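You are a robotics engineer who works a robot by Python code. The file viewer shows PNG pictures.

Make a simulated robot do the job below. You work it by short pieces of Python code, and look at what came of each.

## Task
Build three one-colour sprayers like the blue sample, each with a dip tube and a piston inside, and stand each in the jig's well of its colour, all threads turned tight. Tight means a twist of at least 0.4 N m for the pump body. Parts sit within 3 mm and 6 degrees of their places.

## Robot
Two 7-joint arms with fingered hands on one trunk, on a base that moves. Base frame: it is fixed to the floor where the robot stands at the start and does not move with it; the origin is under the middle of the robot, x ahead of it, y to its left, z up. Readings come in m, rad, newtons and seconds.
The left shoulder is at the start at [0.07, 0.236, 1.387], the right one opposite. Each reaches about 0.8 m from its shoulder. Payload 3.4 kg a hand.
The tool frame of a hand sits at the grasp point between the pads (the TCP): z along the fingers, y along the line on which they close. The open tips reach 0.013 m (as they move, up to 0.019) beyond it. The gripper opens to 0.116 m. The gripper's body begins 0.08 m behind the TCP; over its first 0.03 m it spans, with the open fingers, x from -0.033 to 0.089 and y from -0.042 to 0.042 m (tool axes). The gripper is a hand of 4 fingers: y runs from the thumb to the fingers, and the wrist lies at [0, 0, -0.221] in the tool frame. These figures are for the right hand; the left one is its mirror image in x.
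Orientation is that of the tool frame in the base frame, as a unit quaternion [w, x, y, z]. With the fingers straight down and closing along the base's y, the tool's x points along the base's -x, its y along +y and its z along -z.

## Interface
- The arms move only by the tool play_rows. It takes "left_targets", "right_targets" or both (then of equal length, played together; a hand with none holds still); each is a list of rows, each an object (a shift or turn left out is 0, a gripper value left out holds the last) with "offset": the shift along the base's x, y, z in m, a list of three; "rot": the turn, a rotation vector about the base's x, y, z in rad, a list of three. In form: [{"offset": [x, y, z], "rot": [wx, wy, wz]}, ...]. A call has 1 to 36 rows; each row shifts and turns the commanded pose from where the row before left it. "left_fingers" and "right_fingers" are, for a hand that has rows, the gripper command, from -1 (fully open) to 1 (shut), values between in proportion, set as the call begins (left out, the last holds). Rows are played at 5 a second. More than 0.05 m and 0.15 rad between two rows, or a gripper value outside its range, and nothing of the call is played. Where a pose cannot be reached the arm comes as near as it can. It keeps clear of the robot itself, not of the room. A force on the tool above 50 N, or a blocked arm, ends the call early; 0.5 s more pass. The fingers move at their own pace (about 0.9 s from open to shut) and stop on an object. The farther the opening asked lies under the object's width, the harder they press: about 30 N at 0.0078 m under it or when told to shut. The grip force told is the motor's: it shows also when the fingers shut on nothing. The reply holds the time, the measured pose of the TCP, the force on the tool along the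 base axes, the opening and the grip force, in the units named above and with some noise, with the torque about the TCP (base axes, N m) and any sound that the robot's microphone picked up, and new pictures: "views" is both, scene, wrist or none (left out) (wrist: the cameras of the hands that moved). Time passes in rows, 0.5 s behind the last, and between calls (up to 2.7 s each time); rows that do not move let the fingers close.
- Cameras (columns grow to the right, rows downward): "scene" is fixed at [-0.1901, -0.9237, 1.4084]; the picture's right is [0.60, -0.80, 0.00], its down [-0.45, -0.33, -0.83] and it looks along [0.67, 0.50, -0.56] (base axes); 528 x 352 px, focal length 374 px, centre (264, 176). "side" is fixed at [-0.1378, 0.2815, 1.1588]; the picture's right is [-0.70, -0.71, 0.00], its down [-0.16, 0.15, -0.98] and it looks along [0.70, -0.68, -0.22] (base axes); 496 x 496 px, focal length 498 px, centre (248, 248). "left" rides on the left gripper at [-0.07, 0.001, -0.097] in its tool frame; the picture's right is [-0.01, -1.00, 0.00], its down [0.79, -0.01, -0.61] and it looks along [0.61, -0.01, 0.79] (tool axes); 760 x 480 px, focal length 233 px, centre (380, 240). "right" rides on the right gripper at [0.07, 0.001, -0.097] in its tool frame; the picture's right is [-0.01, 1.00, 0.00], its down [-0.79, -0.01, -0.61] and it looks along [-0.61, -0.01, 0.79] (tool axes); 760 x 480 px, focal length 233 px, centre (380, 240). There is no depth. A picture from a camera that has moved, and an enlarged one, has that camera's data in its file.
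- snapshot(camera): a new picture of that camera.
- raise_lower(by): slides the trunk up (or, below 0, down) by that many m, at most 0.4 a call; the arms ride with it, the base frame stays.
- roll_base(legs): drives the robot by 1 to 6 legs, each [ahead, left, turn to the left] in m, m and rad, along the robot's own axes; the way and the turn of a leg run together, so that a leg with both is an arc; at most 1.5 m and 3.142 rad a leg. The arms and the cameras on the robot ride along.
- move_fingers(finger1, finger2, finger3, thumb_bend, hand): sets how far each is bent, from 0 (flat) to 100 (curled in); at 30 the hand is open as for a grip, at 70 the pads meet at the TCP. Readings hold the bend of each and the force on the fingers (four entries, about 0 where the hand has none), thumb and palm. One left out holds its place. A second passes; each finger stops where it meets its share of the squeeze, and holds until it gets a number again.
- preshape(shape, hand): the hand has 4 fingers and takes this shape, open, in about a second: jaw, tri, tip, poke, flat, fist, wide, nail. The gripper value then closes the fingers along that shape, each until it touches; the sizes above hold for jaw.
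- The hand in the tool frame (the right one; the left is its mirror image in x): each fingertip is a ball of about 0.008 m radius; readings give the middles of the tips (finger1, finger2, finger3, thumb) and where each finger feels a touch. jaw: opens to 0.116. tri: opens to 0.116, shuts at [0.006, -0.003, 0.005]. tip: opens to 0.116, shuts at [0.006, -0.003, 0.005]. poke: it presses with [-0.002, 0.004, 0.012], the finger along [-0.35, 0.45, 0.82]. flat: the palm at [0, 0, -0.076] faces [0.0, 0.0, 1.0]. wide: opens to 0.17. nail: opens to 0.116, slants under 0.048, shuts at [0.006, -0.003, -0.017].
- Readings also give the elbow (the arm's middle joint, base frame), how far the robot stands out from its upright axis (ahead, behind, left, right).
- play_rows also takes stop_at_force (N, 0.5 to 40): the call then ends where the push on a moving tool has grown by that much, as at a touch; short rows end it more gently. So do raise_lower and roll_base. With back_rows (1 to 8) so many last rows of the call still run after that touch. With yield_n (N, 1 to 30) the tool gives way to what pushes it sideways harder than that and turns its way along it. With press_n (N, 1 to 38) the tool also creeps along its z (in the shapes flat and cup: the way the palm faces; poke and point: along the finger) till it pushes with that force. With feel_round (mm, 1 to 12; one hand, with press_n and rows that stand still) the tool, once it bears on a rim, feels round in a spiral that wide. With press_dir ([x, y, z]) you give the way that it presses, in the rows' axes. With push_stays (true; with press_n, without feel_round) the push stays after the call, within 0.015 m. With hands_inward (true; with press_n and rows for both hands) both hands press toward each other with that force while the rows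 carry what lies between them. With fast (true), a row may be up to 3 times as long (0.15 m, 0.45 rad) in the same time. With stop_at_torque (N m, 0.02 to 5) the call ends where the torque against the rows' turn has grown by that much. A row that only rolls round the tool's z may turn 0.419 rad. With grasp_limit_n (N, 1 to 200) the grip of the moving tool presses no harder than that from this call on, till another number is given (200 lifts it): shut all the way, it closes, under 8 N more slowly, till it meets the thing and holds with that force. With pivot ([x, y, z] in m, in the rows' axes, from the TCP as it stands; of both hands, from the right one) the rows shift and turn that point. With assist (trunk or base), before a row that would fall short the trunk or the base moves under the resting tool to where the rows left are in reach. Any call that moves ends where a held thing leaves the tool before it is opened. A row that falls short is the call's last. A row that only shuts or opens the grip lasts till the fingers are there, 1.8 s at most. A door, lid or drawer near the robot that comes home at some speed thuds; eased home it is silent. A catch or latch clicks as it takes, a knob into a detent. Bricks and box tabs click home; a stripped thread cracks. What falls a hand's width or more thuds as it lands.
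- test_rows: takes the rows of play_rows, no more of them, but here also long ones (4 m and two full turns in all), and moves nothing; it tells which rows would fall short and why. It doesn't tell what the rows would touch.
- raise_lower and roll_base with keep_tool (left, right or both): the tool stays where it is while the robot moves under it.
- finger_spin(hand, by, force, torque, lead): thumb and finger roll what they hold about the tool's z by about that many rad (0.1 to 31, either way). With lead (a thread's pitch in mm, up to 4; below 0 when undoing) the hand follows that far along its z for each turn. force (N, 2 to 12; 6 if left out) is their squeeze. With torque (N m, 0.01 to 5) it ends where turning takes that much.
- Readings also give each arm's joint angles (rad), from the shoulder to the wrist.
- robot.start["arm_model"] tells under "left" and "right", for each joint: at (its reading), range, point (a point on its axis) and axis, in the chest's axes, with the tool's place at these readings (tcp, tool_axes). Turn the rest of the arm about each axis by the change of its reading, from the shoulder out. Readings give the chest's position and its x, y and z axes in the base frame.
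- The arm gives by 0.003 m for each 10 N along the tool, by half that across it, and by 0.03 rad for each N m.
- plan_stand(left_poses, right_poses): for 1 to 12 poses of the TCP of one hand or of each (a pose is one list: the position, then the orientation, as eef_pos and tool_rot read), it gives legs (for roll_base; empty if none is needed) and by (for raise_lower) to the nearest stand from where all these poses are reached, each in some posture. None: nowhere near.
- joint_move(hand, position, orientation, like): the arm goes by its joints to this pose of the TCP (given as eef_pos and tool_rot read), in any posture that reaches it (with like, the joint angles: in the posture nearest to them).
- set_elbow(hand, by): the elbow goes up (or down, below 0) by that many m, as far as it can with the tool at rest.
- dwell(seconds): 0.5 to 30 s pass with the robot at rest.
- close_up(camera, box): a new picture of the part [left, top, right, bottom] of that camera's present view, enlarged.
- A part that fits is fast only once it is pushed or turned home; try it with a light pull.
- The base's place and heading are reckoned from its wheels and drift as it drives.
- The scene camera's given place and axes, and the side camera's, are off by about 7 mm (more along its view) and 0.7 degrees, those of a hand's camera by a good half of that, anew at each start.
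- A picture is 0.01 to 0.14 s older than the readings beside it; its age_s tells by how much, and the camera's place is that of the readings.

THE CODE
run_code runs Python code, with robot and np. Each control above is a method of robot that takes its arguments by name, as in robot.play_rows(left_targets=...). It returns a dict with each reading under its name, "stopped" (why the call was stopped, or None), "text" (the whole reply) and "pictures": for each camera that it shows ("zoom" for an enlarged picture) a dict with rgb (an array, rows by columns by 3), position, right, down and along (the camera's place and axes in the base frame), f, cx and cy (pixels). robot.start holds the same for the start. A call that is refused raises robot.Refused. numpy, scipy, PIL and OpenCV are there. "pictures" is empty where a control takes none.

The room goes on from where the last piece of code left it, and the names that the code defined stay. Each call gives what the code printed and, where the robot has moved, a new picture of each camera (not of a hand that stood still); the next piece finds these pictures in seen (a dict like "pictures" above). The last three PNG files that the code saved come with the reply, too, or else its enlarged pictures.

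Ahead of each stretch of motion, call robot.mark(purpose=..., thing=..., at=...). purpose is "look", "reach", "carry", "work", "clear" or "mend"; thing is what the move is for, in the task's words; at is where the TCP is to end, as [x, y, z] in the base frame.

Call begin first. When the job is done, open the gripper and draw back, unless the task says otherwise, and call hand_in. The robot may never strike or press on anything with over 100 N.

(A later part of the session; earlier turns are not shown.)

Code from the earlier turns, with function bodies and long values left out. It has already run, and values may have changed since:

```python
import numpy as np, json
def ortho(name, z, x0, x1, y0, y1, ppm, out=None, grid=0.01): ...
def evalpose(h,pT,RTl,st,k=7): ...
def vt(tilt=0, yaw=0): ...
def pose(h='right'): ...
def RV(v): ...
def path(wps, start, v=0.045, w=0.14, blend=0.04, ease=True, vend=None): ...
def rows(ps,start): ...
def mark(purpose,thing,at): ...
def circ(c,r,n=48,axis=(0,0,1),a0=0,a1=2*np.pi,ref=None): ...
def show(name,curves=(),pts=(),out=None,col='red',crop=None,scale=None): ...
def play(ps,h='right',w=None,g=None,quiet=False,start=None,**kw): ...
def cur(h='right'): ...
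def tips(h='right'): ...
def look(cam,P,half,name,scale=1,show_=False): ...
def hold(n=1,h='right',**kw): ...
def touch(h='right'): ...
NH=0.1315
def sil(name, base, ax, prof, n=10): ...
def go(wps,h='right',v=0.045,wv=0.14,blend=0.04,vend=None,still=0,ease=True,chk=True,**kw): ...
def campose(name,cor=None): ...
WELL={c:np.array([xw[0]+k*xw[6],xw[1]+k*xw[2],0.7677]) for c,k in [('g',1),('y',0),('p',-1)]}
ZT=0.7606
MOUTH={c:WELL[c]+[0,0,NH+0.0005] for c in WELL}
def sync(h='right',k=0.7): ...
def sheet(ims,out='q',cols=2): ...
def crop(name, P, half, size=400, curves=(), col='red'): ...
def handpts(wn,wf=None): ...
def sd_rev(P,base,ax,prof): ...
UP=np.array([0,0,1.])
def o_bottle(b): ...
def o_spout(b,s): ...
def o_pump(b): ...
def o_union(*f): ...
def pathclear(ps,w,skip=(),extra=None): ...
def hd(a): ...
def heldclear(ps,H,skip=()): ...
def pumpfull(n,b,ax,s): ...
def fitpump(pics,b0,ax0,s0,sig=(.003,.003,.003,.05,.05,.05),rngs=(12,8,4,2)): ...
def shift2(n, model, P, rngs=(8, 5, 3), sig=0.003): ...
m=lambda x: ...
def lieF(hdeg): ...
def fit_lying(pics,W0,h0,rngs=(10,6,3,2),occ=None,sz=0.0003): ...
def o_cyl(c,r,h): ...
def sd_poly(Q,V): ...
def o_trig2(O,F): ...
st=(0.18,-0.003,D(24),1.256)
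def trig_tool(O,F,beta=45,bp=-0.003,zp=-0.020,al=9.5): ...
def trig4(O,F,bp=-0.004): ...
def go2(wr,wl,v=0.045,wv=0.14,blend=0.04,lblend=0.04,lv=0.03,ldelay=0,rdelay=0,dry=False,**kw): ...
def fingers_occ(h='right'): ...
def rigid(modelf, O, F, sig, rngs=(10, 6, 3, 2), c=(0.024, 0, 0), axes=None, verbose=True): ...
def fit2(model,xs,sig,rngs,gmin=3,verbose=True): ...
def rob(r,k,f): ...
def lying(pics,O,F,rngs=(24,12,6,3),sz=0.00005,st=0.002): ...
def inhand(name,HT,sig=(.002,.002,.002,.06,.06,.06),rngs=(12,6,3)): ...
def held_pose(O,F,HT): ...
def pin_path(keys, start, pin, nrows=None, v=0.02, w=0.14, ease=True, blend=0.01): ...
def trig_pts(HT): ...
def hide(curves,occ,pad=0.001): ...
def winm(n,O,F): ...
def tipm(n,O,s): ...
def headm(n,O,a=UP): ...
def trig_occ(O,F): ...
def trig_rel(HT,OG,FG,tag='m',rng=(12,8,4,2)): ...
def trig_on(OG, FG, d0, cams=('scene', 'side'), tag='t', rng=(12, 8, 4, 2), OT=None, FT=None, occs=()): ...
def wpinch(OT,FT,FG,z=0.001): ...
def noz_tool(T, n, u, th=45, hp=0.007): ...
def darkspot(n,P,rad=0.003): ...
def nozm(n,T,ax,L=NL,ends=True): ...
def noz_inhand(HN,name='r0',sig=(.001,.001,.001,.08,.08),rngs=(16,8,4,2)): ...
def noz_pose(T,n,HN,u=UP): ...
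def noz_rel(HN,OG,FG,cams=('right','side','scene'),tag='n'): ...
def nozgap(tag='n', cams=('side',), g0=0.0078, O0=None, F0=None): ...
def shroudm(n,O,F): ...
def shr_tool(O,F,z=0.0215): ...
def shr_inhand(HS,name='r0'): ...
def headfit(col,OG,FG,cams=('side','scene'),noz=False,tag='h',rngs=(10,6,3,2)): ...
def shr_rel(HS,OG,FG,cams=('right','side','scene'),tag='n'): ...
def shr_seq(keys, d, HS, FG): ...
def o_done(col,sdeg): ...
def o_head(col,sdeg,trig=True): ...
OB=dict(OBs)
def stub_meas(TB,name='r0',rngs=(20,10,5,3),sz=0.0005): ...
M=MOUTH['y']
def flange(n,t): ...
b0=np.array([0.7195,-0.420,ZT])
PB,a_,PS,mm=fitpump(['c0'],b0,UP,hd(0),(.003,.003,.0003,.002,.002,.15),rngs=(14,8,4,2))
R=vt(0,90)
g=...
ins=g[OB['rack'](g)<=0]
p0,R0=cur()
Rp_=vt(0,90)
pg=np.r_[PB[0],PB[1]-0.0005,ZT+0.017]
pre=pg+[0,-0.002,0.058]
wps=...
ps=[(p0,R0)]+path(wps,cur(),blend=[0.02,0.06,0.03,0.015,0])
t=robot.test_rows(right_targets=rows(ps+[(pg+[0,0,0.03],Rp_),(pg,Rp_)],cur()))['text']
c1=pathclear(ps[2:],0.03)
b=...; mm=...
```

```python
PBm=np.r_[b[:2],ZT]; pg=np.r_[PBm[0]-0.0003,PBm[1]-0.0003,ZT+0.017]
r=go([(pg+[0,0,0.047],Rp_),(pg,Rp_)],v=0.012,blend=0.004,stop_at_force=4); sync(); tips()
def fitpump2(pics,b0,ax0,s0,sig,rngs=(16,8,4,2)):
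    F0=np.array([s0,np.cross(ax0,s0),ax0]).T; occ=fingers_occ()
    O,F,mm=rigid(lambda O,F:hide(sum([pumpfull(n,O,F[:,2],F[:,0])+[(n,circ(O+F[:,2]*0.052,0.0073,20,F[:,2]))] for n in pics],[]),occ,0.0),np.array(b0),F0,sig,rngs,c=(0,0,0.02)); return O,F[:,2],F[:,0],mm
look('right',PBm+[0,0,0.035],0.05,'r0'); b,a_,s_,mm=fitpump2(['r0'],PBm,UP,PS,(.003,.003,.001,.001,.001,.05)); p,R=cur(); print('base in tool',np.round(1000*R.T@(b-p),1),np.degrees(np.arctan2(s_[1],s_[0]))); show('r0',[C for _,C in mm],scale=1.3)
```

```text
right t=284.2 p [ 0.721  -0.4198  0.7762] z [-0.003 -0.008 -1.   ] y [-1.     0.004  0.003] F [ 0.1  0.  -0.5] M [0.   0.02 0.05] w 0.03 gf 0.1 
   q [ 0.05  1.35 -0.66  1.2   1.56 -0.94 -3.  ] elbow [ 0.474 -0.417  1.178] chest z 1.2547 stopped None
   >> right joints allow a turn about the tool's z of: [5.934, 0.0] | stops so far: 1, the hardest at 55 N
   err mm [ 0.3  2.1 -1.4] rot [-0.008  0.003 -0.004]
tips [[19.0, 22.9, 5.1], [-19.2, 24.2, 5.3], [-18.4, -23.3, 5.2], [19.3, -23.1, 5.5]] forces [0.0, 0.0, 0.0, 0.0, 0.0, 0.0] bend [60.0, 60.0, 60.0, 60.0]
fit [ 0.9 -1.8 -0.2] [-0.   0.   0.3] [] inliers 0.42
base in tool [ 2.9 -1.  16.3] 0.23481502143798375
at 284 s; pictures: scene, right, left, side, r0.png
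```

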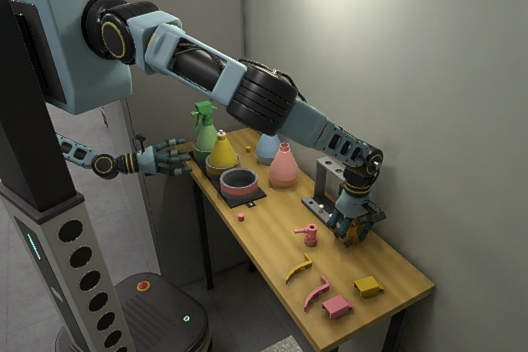

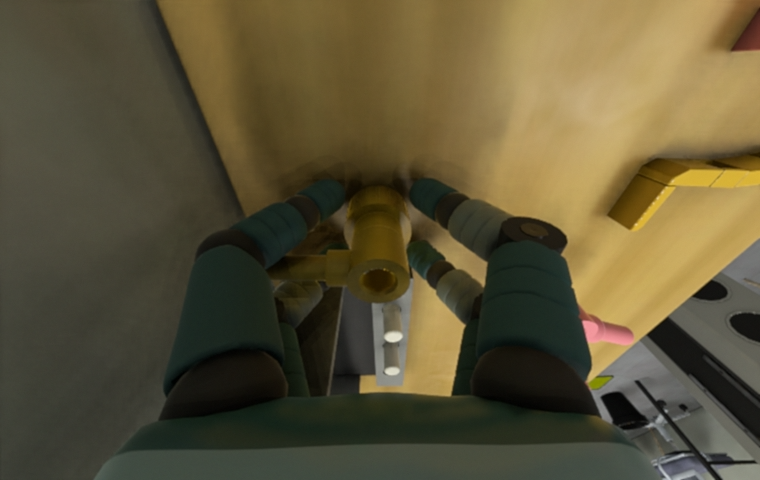

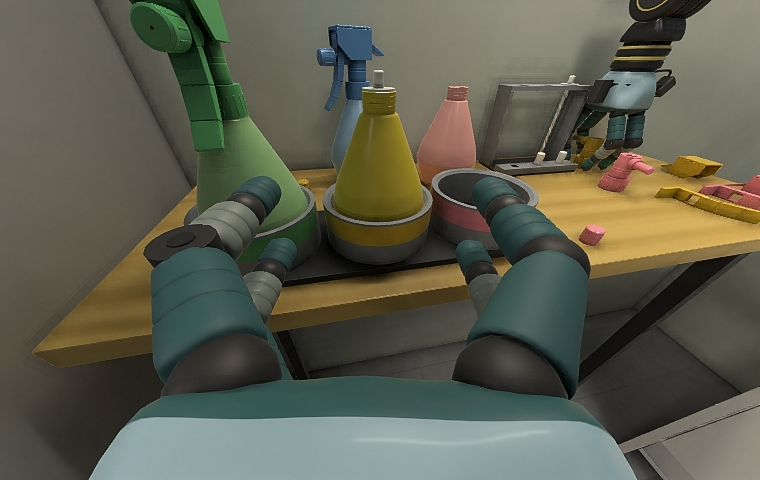

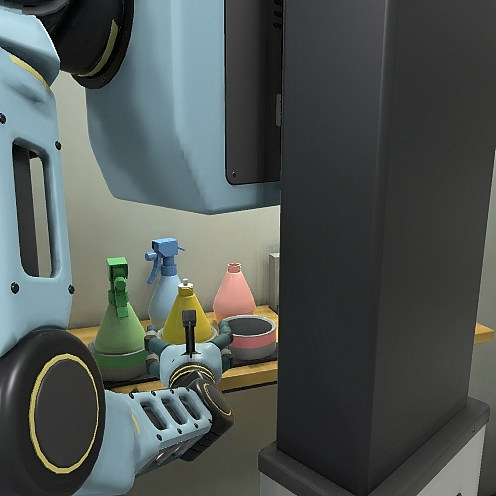

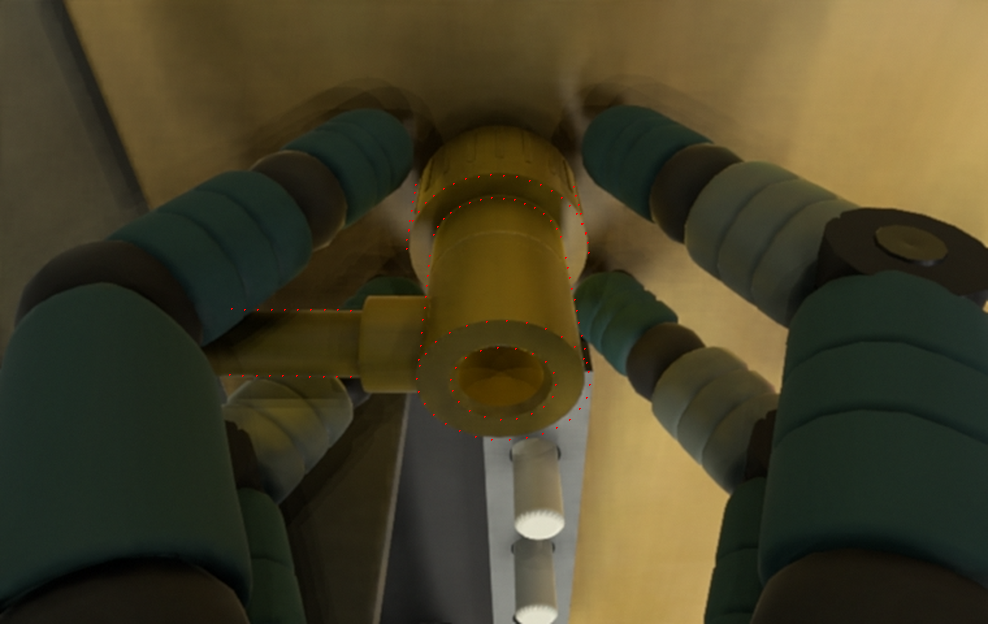

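```python
p0,R0=cur(); p1=p0+R0@[0.0024,-0.0008,0]
play([(p1,R0)],w=0.022,quiet=True); hold(2,g=1,grasp_limit_n=13); tips(); touch()
p0,R0=cur(); mark('carry','yellow pump body',np.r_[M[:2],0.90])
r=go([(p0+[-0.002,-0.006,0.045],R0)],v=0.025); sync(); tips()
def pump_inhand(HP,name='r0'):
    p,R=cur(); b=p+R@HP[0]; look('right',b+R@HP[1]*0.035,0.05,name); b,a_,s_,mm=fitpump2([name],b,R@HP[1],R@HP[2],(.001,.001,.001,.03,.03,.08),(12,6,3,2))
    HP=(R.T@(b-p),R.T@a_,R.T@s_); print('in tool: base',np.round(1000*HP[0],1),'axis',np.round(HP[1],3),'spout',np.round(HP[2],3)); show(name,[C for _,C in mm],scale=1.3); return HP
HP=pump_inhand((np.array([0,0,0.0163]),np.array([0,0,-1.]),R0.T@s_))
```

```text
right t=286.3 p [ 0.7195 -0.4184  0.7756] z [-0.003 -0.008 -1.   ] y [-1.     0.002  0.003] F [ 0.3  0.1 -0.8] M [0.03 0.01 0.02] w 0.01 gf 9.1 
   q [ 0.06  1.35 -0.66  1.19  1.56 -0.94 -3.01] elbow [ 0.476 -0.418  1.178] chest z 1.2547 stopped None
   >> right joints allow a turn about the tool's z of: [5.934, 0.0] | stops so far: 1, the hardest at 55 N
   err mm [-2.2  4.4 -1. ] rot [-0.005  0.002 -0.001]
tips [[18.9, 11.6, 3.9], [-19.3, 10.0, 3.4], [-18.9, -10.1, 2.2], [18.2, -11.3, 4.1]] forces [8.6, 7.1, 6.2, 0.0, 8.3, 0.0] bend [67.0, 69.0, 69.0, 67.0]
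{'right_touch': [[0.014, 0.0096, 0.0041], [-0.0147, 0.0076, 0.004], [-0.013, -0.0085, 0.0046], [0.0148, -0.0077, 0.0041]]}
right t=287.8 p [ 0.7178 -0.4267  0.8226] z [-0.003 -0.008 -1.   ] y [-1.     0.002  0.003] F [ 1.1  0.9 -0.3] M [0.01 0.   0.02] w 0.01 gf 9.2 
   q [-0.02  1.54 -0.65  1.33  1.71 -0.91 -2.99] elbow [ 0.474 -0.428  1.228] chest z 1.2547 stopped None
   >> right joints allow a turn about the tool's z of: [5.934, 0.0] | stops so far: 1, the hardest at 55 N
   err mm [-1.9  2.1  1. ] rot [-0.005  0.002 -0.001]
tips [[18.9, 11.6, 3.9], [-19.0, 10.1, 3.2], [-18.9, -10.1, 2.2], [18.2, -11.3, 4.1]] forces [9.1, 7.5, 6.9, 0.0, 8.8, 0.0] bend [68.0, 69.0, 69.0, 67.0]
fit [ 1.  -0.6 -0.1] [0.3 0.4 0.8] [] inliers 0.51
in tool: base [ 0.5 -0.8 16.4] axis [ 0.005 -0.007 -1.   ] spout [-0.019 -0.999  0.032]
at 288 s; pictures: scene, right, side, r0.png
```

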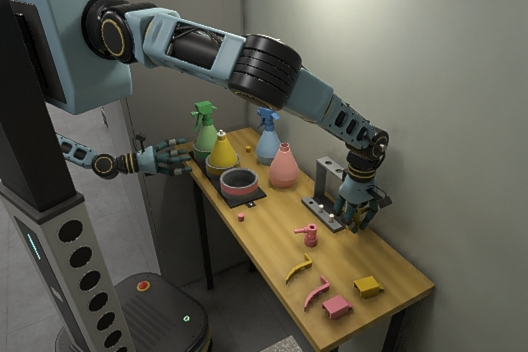

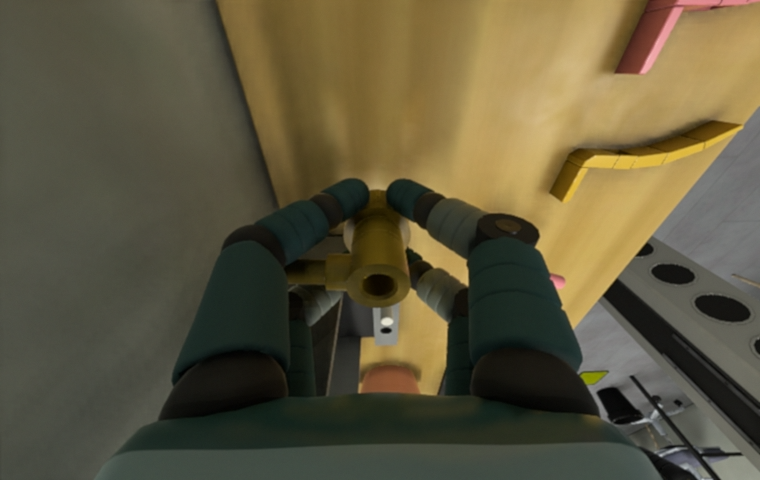

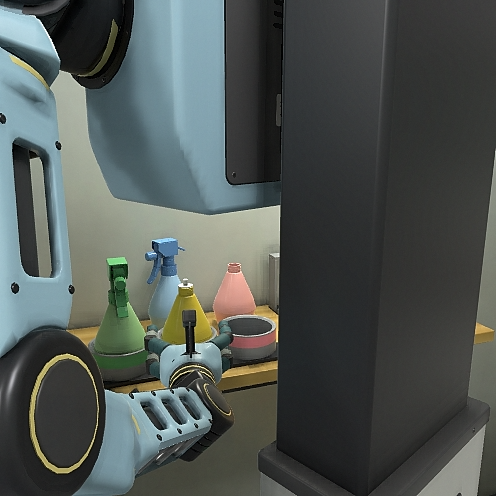

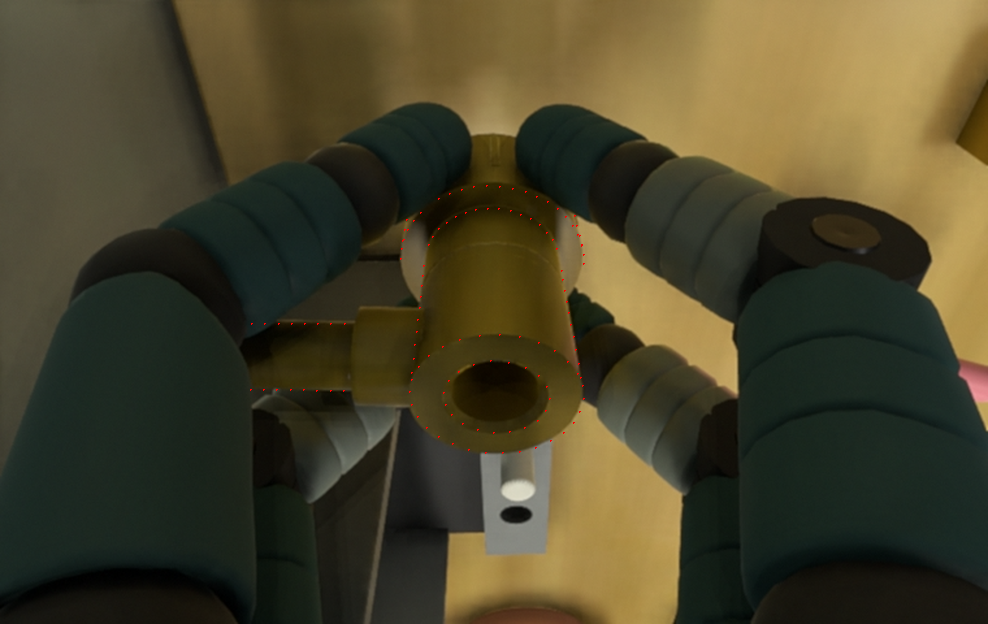

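```python
def pump_pose(bw,yaw,HP):
    R=vt(0,yaw); a=R@HP[1]; Q=RV(np.cross(a,UP)); R=Q@R; return np.array(bw)-R@HP[0],R
def pump_pts(HP): return [[*(HP[0]+HP[1]*0.012),0.0165],[*(HP[0]+HP[1]*0.044+HP[2]*0.04),0.005]]
del OB['ypump']
p0,R0=cur(); M=MOUTH['y']; ok=None
for yw in(160,152,145):
    pm,Rm=pump_pose(M+[0,0,0.007],yw,HP)
    wps=[(p0+[-0.03,-0.005,0.06],R0),(np.array([0.63,-0.33,0.94]),vt(0,95)),(np.array([0.585,-0.09,0.965]),vt(0,130)),(pm+[0,0,0.035],Rm),(pm,Rm)]
    ps=path(wps,cur(),blend=[0.03,0.05,0.04,0.018,0]); t=robot.test_rows(right_targets=rows(ps,cur()))['text']; c1=pathclear(ps,0.006); c2=heldclear(ps[:-4],pump_pts(HP)); print(yw,len(ps),c1,c2,t.split('\n')[0][:150])
    if 'every row' in t: ok=wps; break
def pump_rel(col,HP,cams=('side','left','scene'),tag='ps'):
    p,R=cur(); b0=p+R@HP[0]; a0=R@HP[1]; M=MOUTH[col]; c=M+[0,0,0.005]; occ=np.concatenate([fingers_occ(h) for h in ('right','left')]); A=[]; bb=[]; ims=[]
    for cam in cams:
        n=tag+cam; look(cam,c,0.04,n); o=campose(n)[0]; top=min(NH,b0[2]-WELL[col][2]-0.004)
        nm=sil(n,M-[0,0,NH],UP,[(0.092,0.0261),(0.113,0.0171)],14)+(sil(n,M-[0,0,NH],UP,[(0.119,0.0133),(top,0.0133)],8) if top>0.123 else []); nm=hide(nm,occ)
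        pm_=hide(sil(n,b0,a0,[(0.0005,0.0163),(0.021,0.0163)],10)+[(n,circ(b0,0.0163,20,a0,-1.4,1.4,o-b0)),(n,circ(b0+a0*0.021,0.0163,20,a0,-1.4,1.4,o-b0))]+sil(n,b0,a0,[(0.024,0.012),(0.036,0.012)],8),occ,0.0005)
        if sum(len(C) for _,C in nm)<10 or sum(len(C) for _,C in pm_)<10: print(cam,'hidden'); ims.append(crop(n,c,0.04,530)); continue
        xa,e1,e2=shift2(n,lambda d:[(k,C+d) for k,C in nm],c,rngs=(14,8,4,2)); xb,_,_=shift2(n,lambda d:[(k,C+d) for k,C in pm_],c,rngs=(14,8,4,2))
        A+=[e1]; bb+=[(b0-M)@e1+xb[0]-xa[0]]; print(cam,'neck',np.round(1000*xa,1),'pump',np.round(1000*xb,1),'across %.1f'%(1000*bb[-1]),'base above bottle base %.1f'%(1000*(b0[2]-WELL[col][2]+(xb[1]-xa[1])/e2[2])),np.round(e1,2))
        ims.append(crop(n,c,0.04,530,[C+e1*xa[0]+e2*xa[1] for _,C in nm]+[C+e1*xb[0]+e2*xb[1] for _,C in pm_]))
    sheet(ims,'q',3); A=np.array(A)[:,:2]; d=np.linalg.lstsq(np.r_[A,0.05*np.eye(2)],np.r_[bb,0,0],rcond=None)[0]; print('pump - neck',np.round(1000*d,1),'res',np.round(1000*(A@d-bb),1)); return np.r_[d,0]
if ok and min(c1.values())>=4:
    r=go(ok,blend=[0.03,0.05,0.04,0.018,0]); sync(); tips(); d=pump_rel('y',HP)
```

```text
160 17 {'ybot': 10, 'rack': 15} {} every row is in reach
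right t=291.7 p [0.5707 0.012  0.923 ] z [ 0.01   0.006 -1.   ] y [-0.345 -0.939 -0.009] F [-0.6 -0.3 -1.2] M [-0.    0.01  0.02] w 0.0089 gf 8.7 
   q [-1.12  2.57  0.7   2.17  1.55 -0.86 -2.5 ] elbow [ 0.601 -0.221  1.344] chest z 1.2559 stopped None
   >> right joints allow a turn about the tool's z of: [5.411, -0.349] | stops so far: 1, the hardest at 55 N
   err mm [ 0.8  0.5 -0.1] rot [ 0.002 -0.003 -0.003]
tips [[18.5, 9.5, 3.4], [-19.0, 7.8, 3.7], [-18.9, -10.1, 2.2], [20.0, -9.1, 3.4]] forces [11.3, 11.4, 13.3, 0.1, 13.2, 0.1] bend [70.0, 70.0, 69.0, 68.0]
side neck [ 0.9 -0.2] pump [-0.5  1.8] across -2.0 base above bottle base 140.9 [-0.23 -0.97  0.  ]
left neck [ 1.4 -1.7] pump [0.2 0.6] across -1.7 base above bottle base 141.3 [-0.2  -0.98  0.  ]
scene neck [ 0.9 -0.6] pump [0.9 1.8] across 0.5 base above bottle base 141.6 [ 0.93 -0.37  0.  ]
pump - neck [1.1 1.6] res [ 0.1 -0.1  0. ]
at 292 s; pictures: scene, right, side, q.png
```

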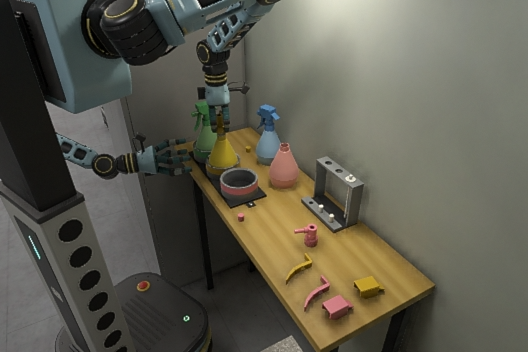

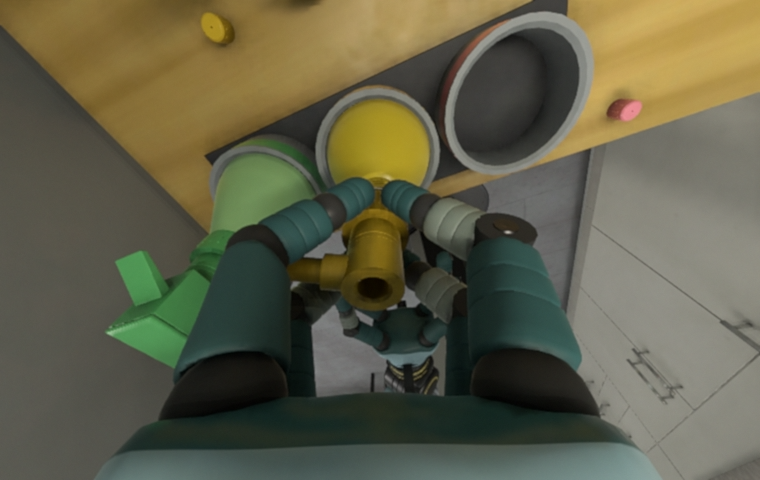

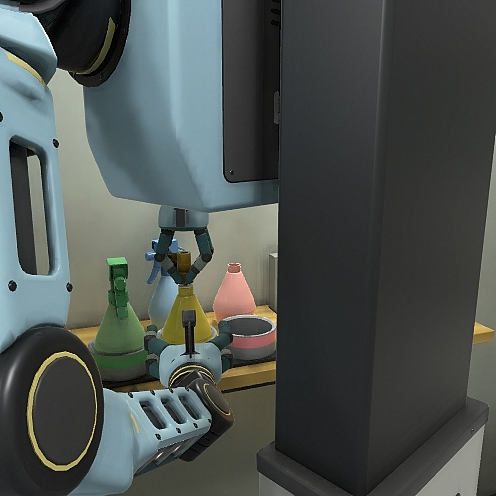

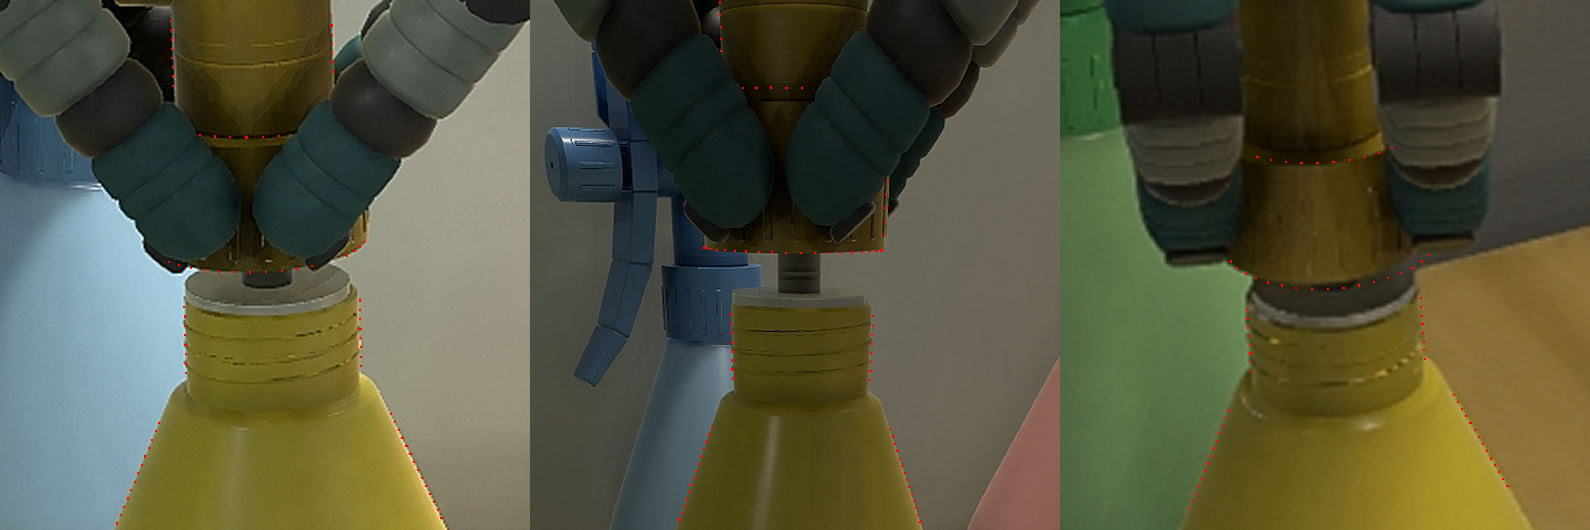

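```python
HP=pump_inhand(HP); p0,R0=cur(); a=R0@HP[1]; print('axis',a)
d=pump_rel('y',HP)
Q=RV(np.cross(a,UP)*0.7); b0=p0+R0@HP[0]; R1=Q@R0; p1=b0-d-R1@HP[0]
ps=[(p1-[0,0,x],R1) for x in(0.002,0.004,0.006,0.009,0.012,0.015,0.018,0.020,0.022,0.024)]
mark('work','yellow pump body',p1-[0,0,0.02]); r=play(ps,stop_at_force=3); print('down',np.round(1000*(pose()[0]-p0),1)); sync(); d=pump_rel('y',HP)
```

```text
fit [0.3 0.8 0.2] [-1.8 -0.8 -2.7] [] inliers 0.44
in tool: base [ 1.  -1.2 16.2] axis [-0.018 -0.032 -0.999] spout [ 0.029 -0.998  0.056]
axis [-0.0141  0.0307  0.9994]
side neck [ 0.9 -0.1] pump [0.6 1.7] across -1.2 base above bottle base 141.0 [-0.23 -0.97  0.  ]
left neck [ 1.4 -1.7] pump [1.2 0.6] across -0.9 base above bottle base 141.5 [-0.2  -0.98  0.  ]
scene neck [ 0.8 -0.6] pump [1.6 0.8] across 1.6 base above bottle base 140.7 [ 0.93 -0.37  0.  ]
pump - neck [2.  0.6] res [ 0.1 -0.1 -0. ]
right t=293.2 p [0.5675 0.0113 0.9155] z [ 0.003  0.028 -1.   ] y [-0.345 -0.938 -0.027] F [0.3 0.7 0.7] M [ 0.01 -0.01  0.  ] w 0.0088 gf 10.8 
   q [-1.13  2.55  0.69  2.18  1.52 -0.83 -2.49] elbow [ 0.602 -0.222  1.339] chest z 1.2559 stopped stopped in row 5 (right hand): the force on the tool changed by as much as was asked; the commanded pose now lies on the row's line, as far along as the tool got
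   >> right joints allow a turn about the tool's z of: [5.411, -0.524] | stops so far: 1, the hardest at 55 N | stopped in row 5 (right hand): the force on the tool changed by as much as was asked; the commanded pose now lies on the row's line, as far along as the tool got
down [-3.  -0.5 -7.5]
side neck [ 1.  -0.1] pump [0.  2.4] across -1.0 base above bottle base 134.2 [-0.23 -0.97  0.  ]
left neck [ 1.5 -1.7] pump [0.8 0.5] across -0.8 base above bottle base 133.8 [-0.2  -0.98  0.  ]
scene neck [ 0.9 -0.6] pump [1.2 1.4] across -1.6 base above bottle base 133.9 [ 0.93 -0.37  0.  ]
pump - neck [-1.2  1.2] res [ 0.1 -0.1  0. ]
at 293 s; pictures: scene, right, side, r0.png, q.png
```

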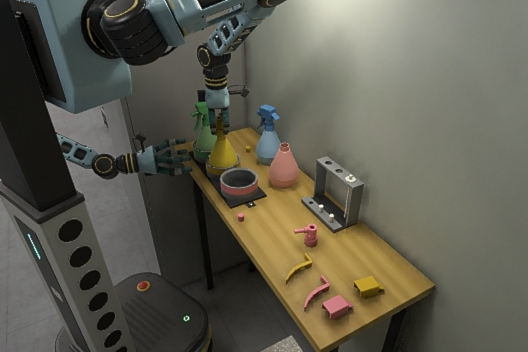

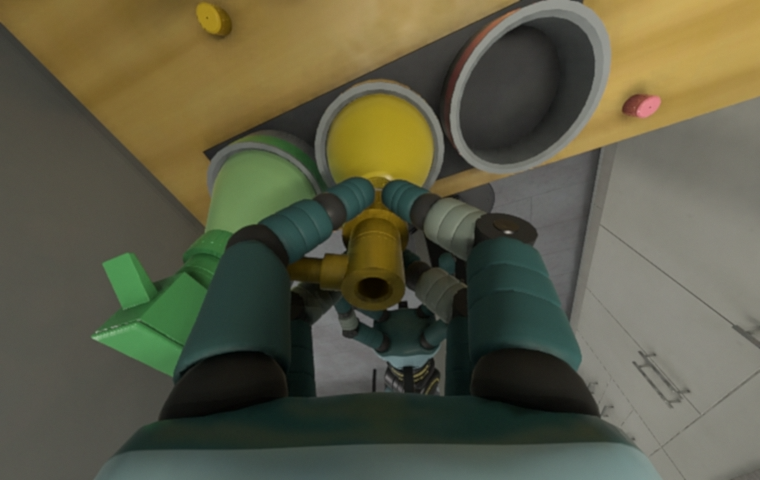

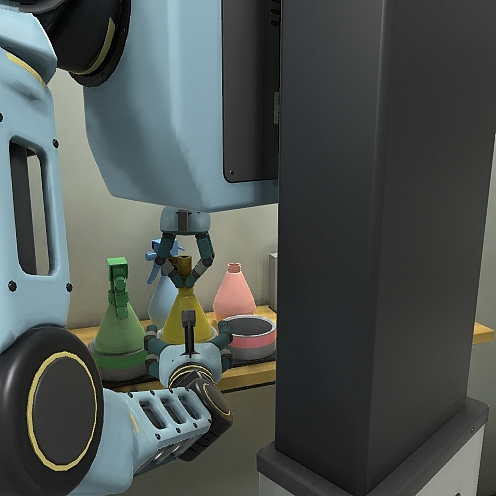

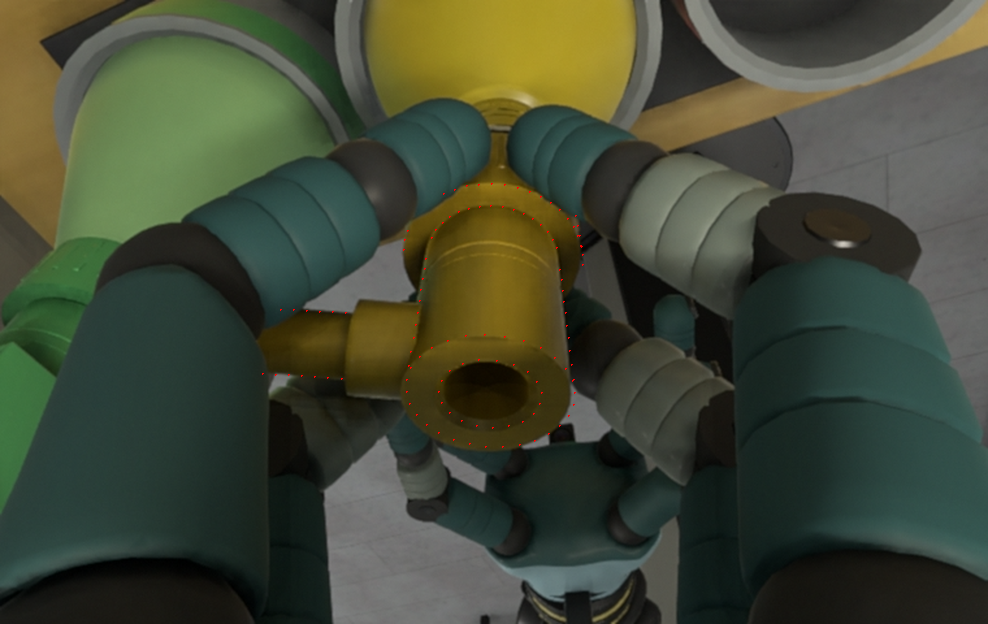

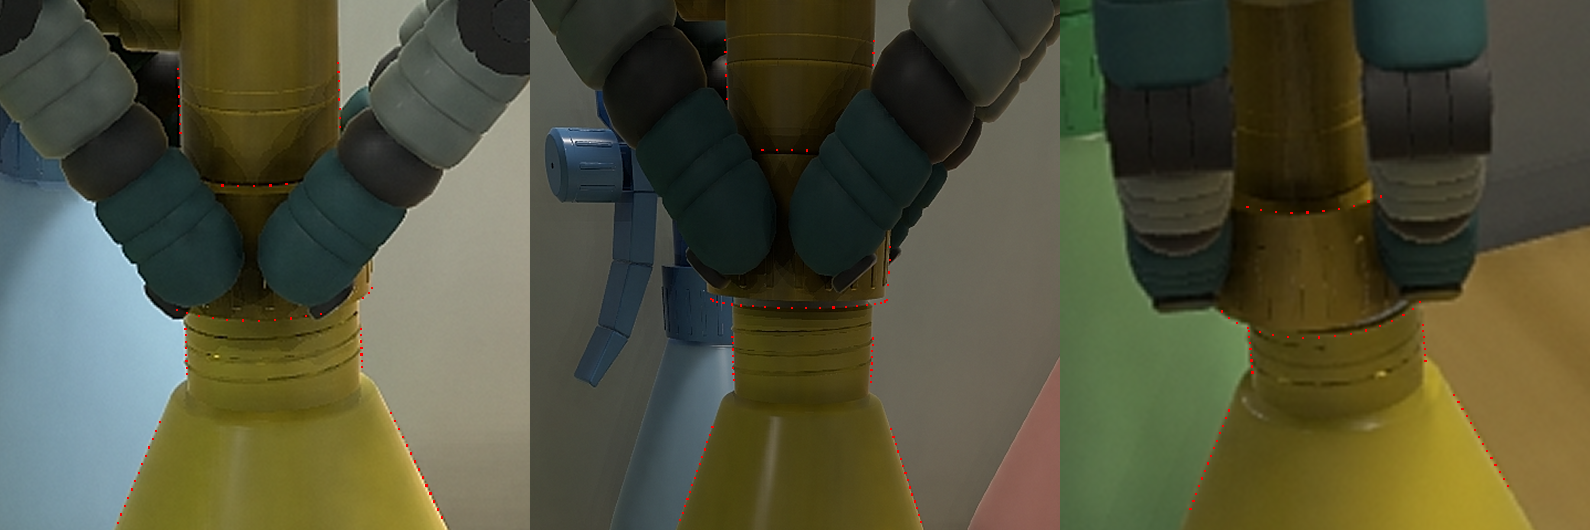

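```python
p0,R0=cur(); p1=p0-d*0.9
ps=[(p0+[0,0,0.0007],R0),(p1+[0,0,0.0007],R0),(p1+[0,0,0.0003],R0)]+[(p1-[0,0,x],R0) for x in(0.001,0.003,0.005,0.008,0.011,0.013,0.015,0.017)]
r=play(ps,stop_at_force=3); print('down',np.round(1000*(pose()[0]-p0),1)); sync(); d=pump_rel('y',HP)
```

```text
right t=295.0 p [0.5695 0.0117 0.9152] z [ 0.007  0.028 -1.   ] y [-0.346 -0.938 -0.029] F [-1.3 -0.5  1.5] M [ 0.02 -0.02  0.03] w 0.0088 gf 11.3 
   q [-1.13  2.55  0.68  2.17  1.52 -0.83 -2.49] elbow [ 0.603 -0.224  1.337] chest z 1.2559 stopped stopped in row 6 (right hand): the force on the tool changed by as much as was asked; the commanded pose now lies on the row's line, as far along as the tool got
   >> right joints allow a turn about the tool's z of: [5.411, -0.524] | stops so far: 1, the hardest at 55 N | stopped in row 6 (right hand): the force on the tool changed by as much as was asked; the commanded pose now lies on the row's line, as far along as the tool got
down [ 2.   0.4 -0.3]
side neck [0.5 0.1] pump [0.4 2.4] across -0.9 base above bottle base 133.7 [-0.23 -0.97  0.  ]
left neck [ 1.  -1.7] pump [1.1 1.5] across -0.8 base above bottle base 134.5 [-0.2  -0.98  0.  ]
scene neck [ 1.3 -0.3] pump [0.3 1.5] across -1.1 base above bottle base 133.3 [ 0.93 -0.37  0.  ]
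pump - neck [-0.8  1. ] res [ 0.1 -0.1  0. ]
at 295 s; pictures: scene, side, q.png
```

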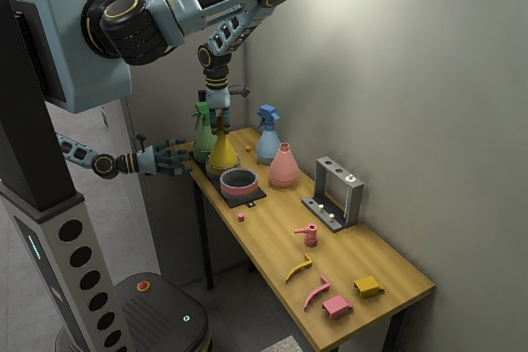

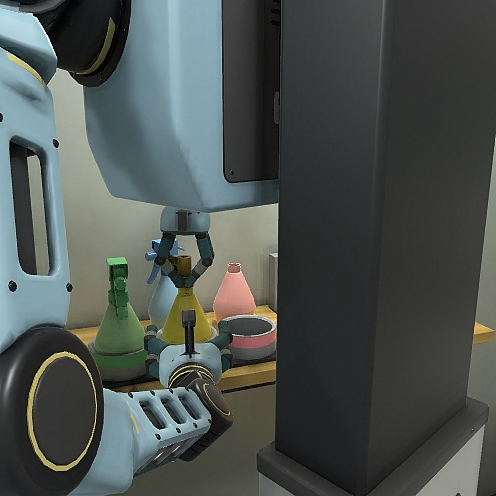

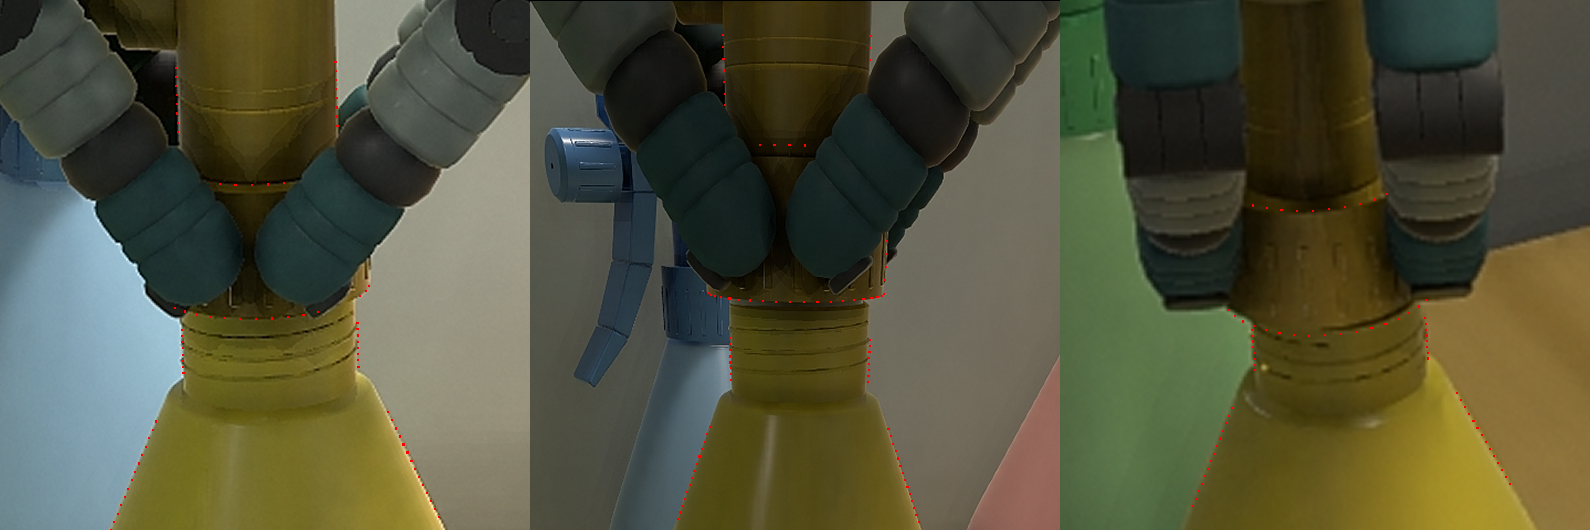

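```python
def pump_rel2(col,HP,cams=('side','left','scene'),tag='ps',tilt=0.03):
    p,R=cur(); b0=p+R@HP[0]; a0=R@HP[1]; s0=R@HP[2]; M=MOUTH[col]; c=M+[0,0,0.015]; occ=np.concatenate([fingers_occ(h) for h in ('right','left')]); sh={}; NM={}
    for cam in cams:
        n=tag+cam; look(cam,c,0.048,n); top=min(NH,b0[2]-WELL[col][2]-0.004)
        nm=sil(n,M-[0,0,NH],UP,[(0.098,0.0235),(0.113,0.0171)],14)+(sil(n,M-[0,0,NH],UP,[(0.119,0.0133),(top,0.0133)],8) if top>0.123 else []); nm=hide(nm,occ)
        xa,e1,e2=shift2(n,lambda d:[(k,C+d) for k,C in nm],c,rngs=(14,8,4,2)); sh[n]=e1*xa[0]+e2*xa[1]; NM[n]=[C+sh[n] for _,C in nm]
    def mod(O,F):
        out=[]
        for n in sh:
            o=campose(n)[0]; a=F[:,2]; m=sil(n,O,a,[(0.0005,0.0163),(0.021,0.0163)],10)+[(n,circ(O,0.0163,20,a,-1.4,1.4,o-O))]+sil(n,O,a,[(0.024,0.012),(0.052,0.012)],16)+[(n,circ(O+a*0.052,0.012,24,a))]
            out+=[(k,C+sh[n]) for k,C in hide(m,occ,0.0003)]
        return out
    O,F,mm=rigid(mod,b0,np.array([s0,np.cross(a0,s0),a0]).T,(.002,.002,.002,tilt,tilt,.001),(14,8,4,2),c=(0,0,0.02))
    print('pump base - neck axis',np.round(1000*(O-M)[:2],1),'above bottle base %.1f'%(1000*(O[2]-WELL[col][2])),'axis',np.round(F[:,2],3))
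    sheet([crop(n,c,0.048,530,NM[n]+[C for k,C in mm if k==n]) for n in sh],'q',3); return np.r_[(O-M)[:2],0],F[:,2],O[2]-WELL[col][2]
p0,R0=cur(); p1=p0+[0.0009,-0.0008,0.002]
r=play([(p0+[0,0,0.002],R0),(p1,R0)]); sync(); d,a,hb=pump_rel2('y',HP)
```

```text
right t=295.9 p [0.5709 0.0101 0.9182] z [ 0.003  0.03  -1.   ] y [-0.345 -0.938 -0.029] F [-0.5 -0.3 -0.2] M [-0.    0.01 -0.02] w 0.0087 gf 8.7 
   q [-1.13  2.55  0.69  2.17  1.53 -0.83 -2.5 ] elbow [ 0.603 -0.224  1.338] chest z 1.2559 stopped None
   >> right joints allow a turn about the tool's z of: [5.411, -0.349] | stops so far: 1, the hardest at 55 N
   err mm [ 0.5 -0.8  1. ] rot [0.002 0.004 0.002]
fit [0.3 1.5 0.3] [-0.8 -0.2  0. ] [] inliers 0.39
pump base - neck axis [1.8 0.6] above bottle base 134.3 axis [-0.015  0.022  1.   ]
at 296 s; pictures: scene, side, q.png
```

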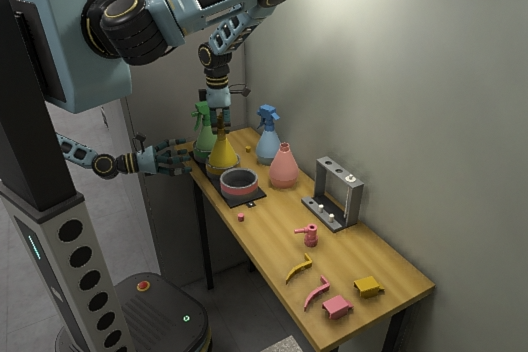

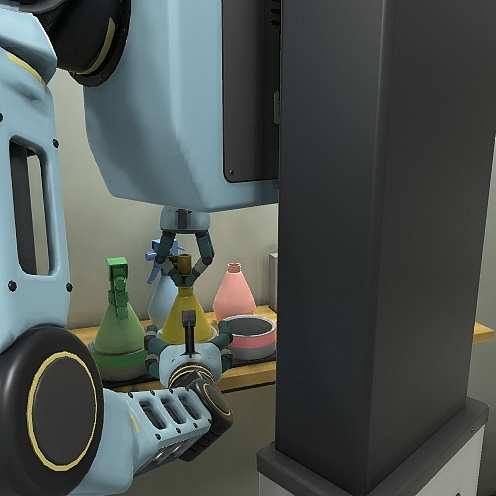

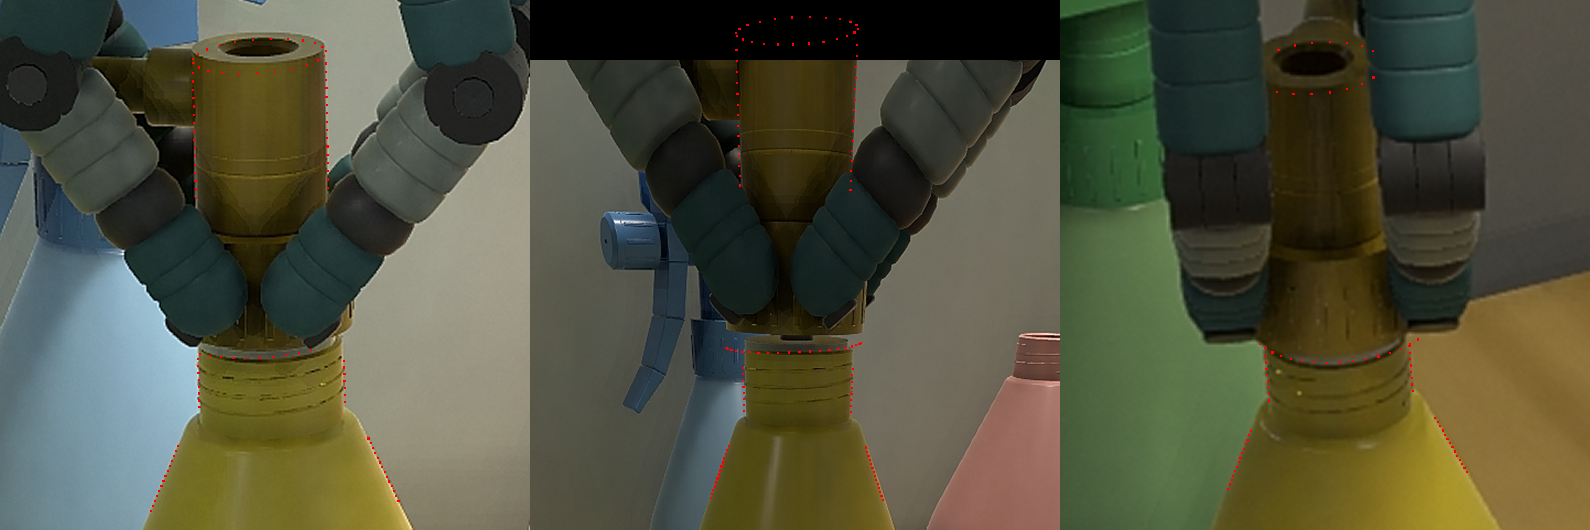

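```python
p0,R0=cur(); p1=p0+[0.0001,-0.0004,0]
ps=[(p1-[0,0,x],R0) for x in(0.0015,0.003,0.005,0.007,0.010,0.013,0.015,0.017,0.019)]
r=play(ps,stop_at_force=3); print('down',np.round(1000*(pose()[0]-p0),1)); sync(); d=pump_rel('y',HP)
```

```text
right t=298.5 p [0.569  0.0081 0.9044] z [-0.001  0.03  -1.   ] y [-0.347 -0.938 -0.028] F [0.2 1.  2. ] M [ 0.   -0.01  0.02] w 0.0086 gf 11.4 
   q [-1.16  2.56  0.66  2.16  1.49 -0.8  -2.48] elbow [ 0.606 -0.22   1.333] chest z 1.2559 stopped stopped in row 9 (right hand): the force on the tool changed by as much as was asked; the commanded pose now lies on the row's line, as far along as the tool got
   >> right hand out of reach, approached as far as the arm can: row 9 (row 9: joint 1, 2 at its end (1 is at the shoulder); short by 0.004 m and 0.0 rad) | right joints allow a turn about the tool's z of: [5.411, -0.524] | stops so far: 1, the hardest at 55 N | stopped in row 9 (right hand): the force on the tool changed by as much as was asked; the commanded pose now lies on the row's line, as far along as the tool got
down [ -1.7  -2.3 -13.5]
side neck [ 1.7 -0.2] pump [-0.6  1.7] across 0.6 base above bottle base 122.5 [-0.23 -0.97  0.  ]
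left neck [ 1.4 -3.3] pump [-0.4 -0.5] across 1.0 base above bottle base 123.3 [-0.2  -0.98  0.  ]
scene neck [ 0.3 -0.7] pump [-0.2  0.8] across 0.2 base above bottle base 122.2 [ 0.93 -0.37  0.  ]
pump - neck [-0.1 -0.8] res [ 0.2 -0.2  0. ]
at 298 s; pictures: scene, right, left, side, q.png
```

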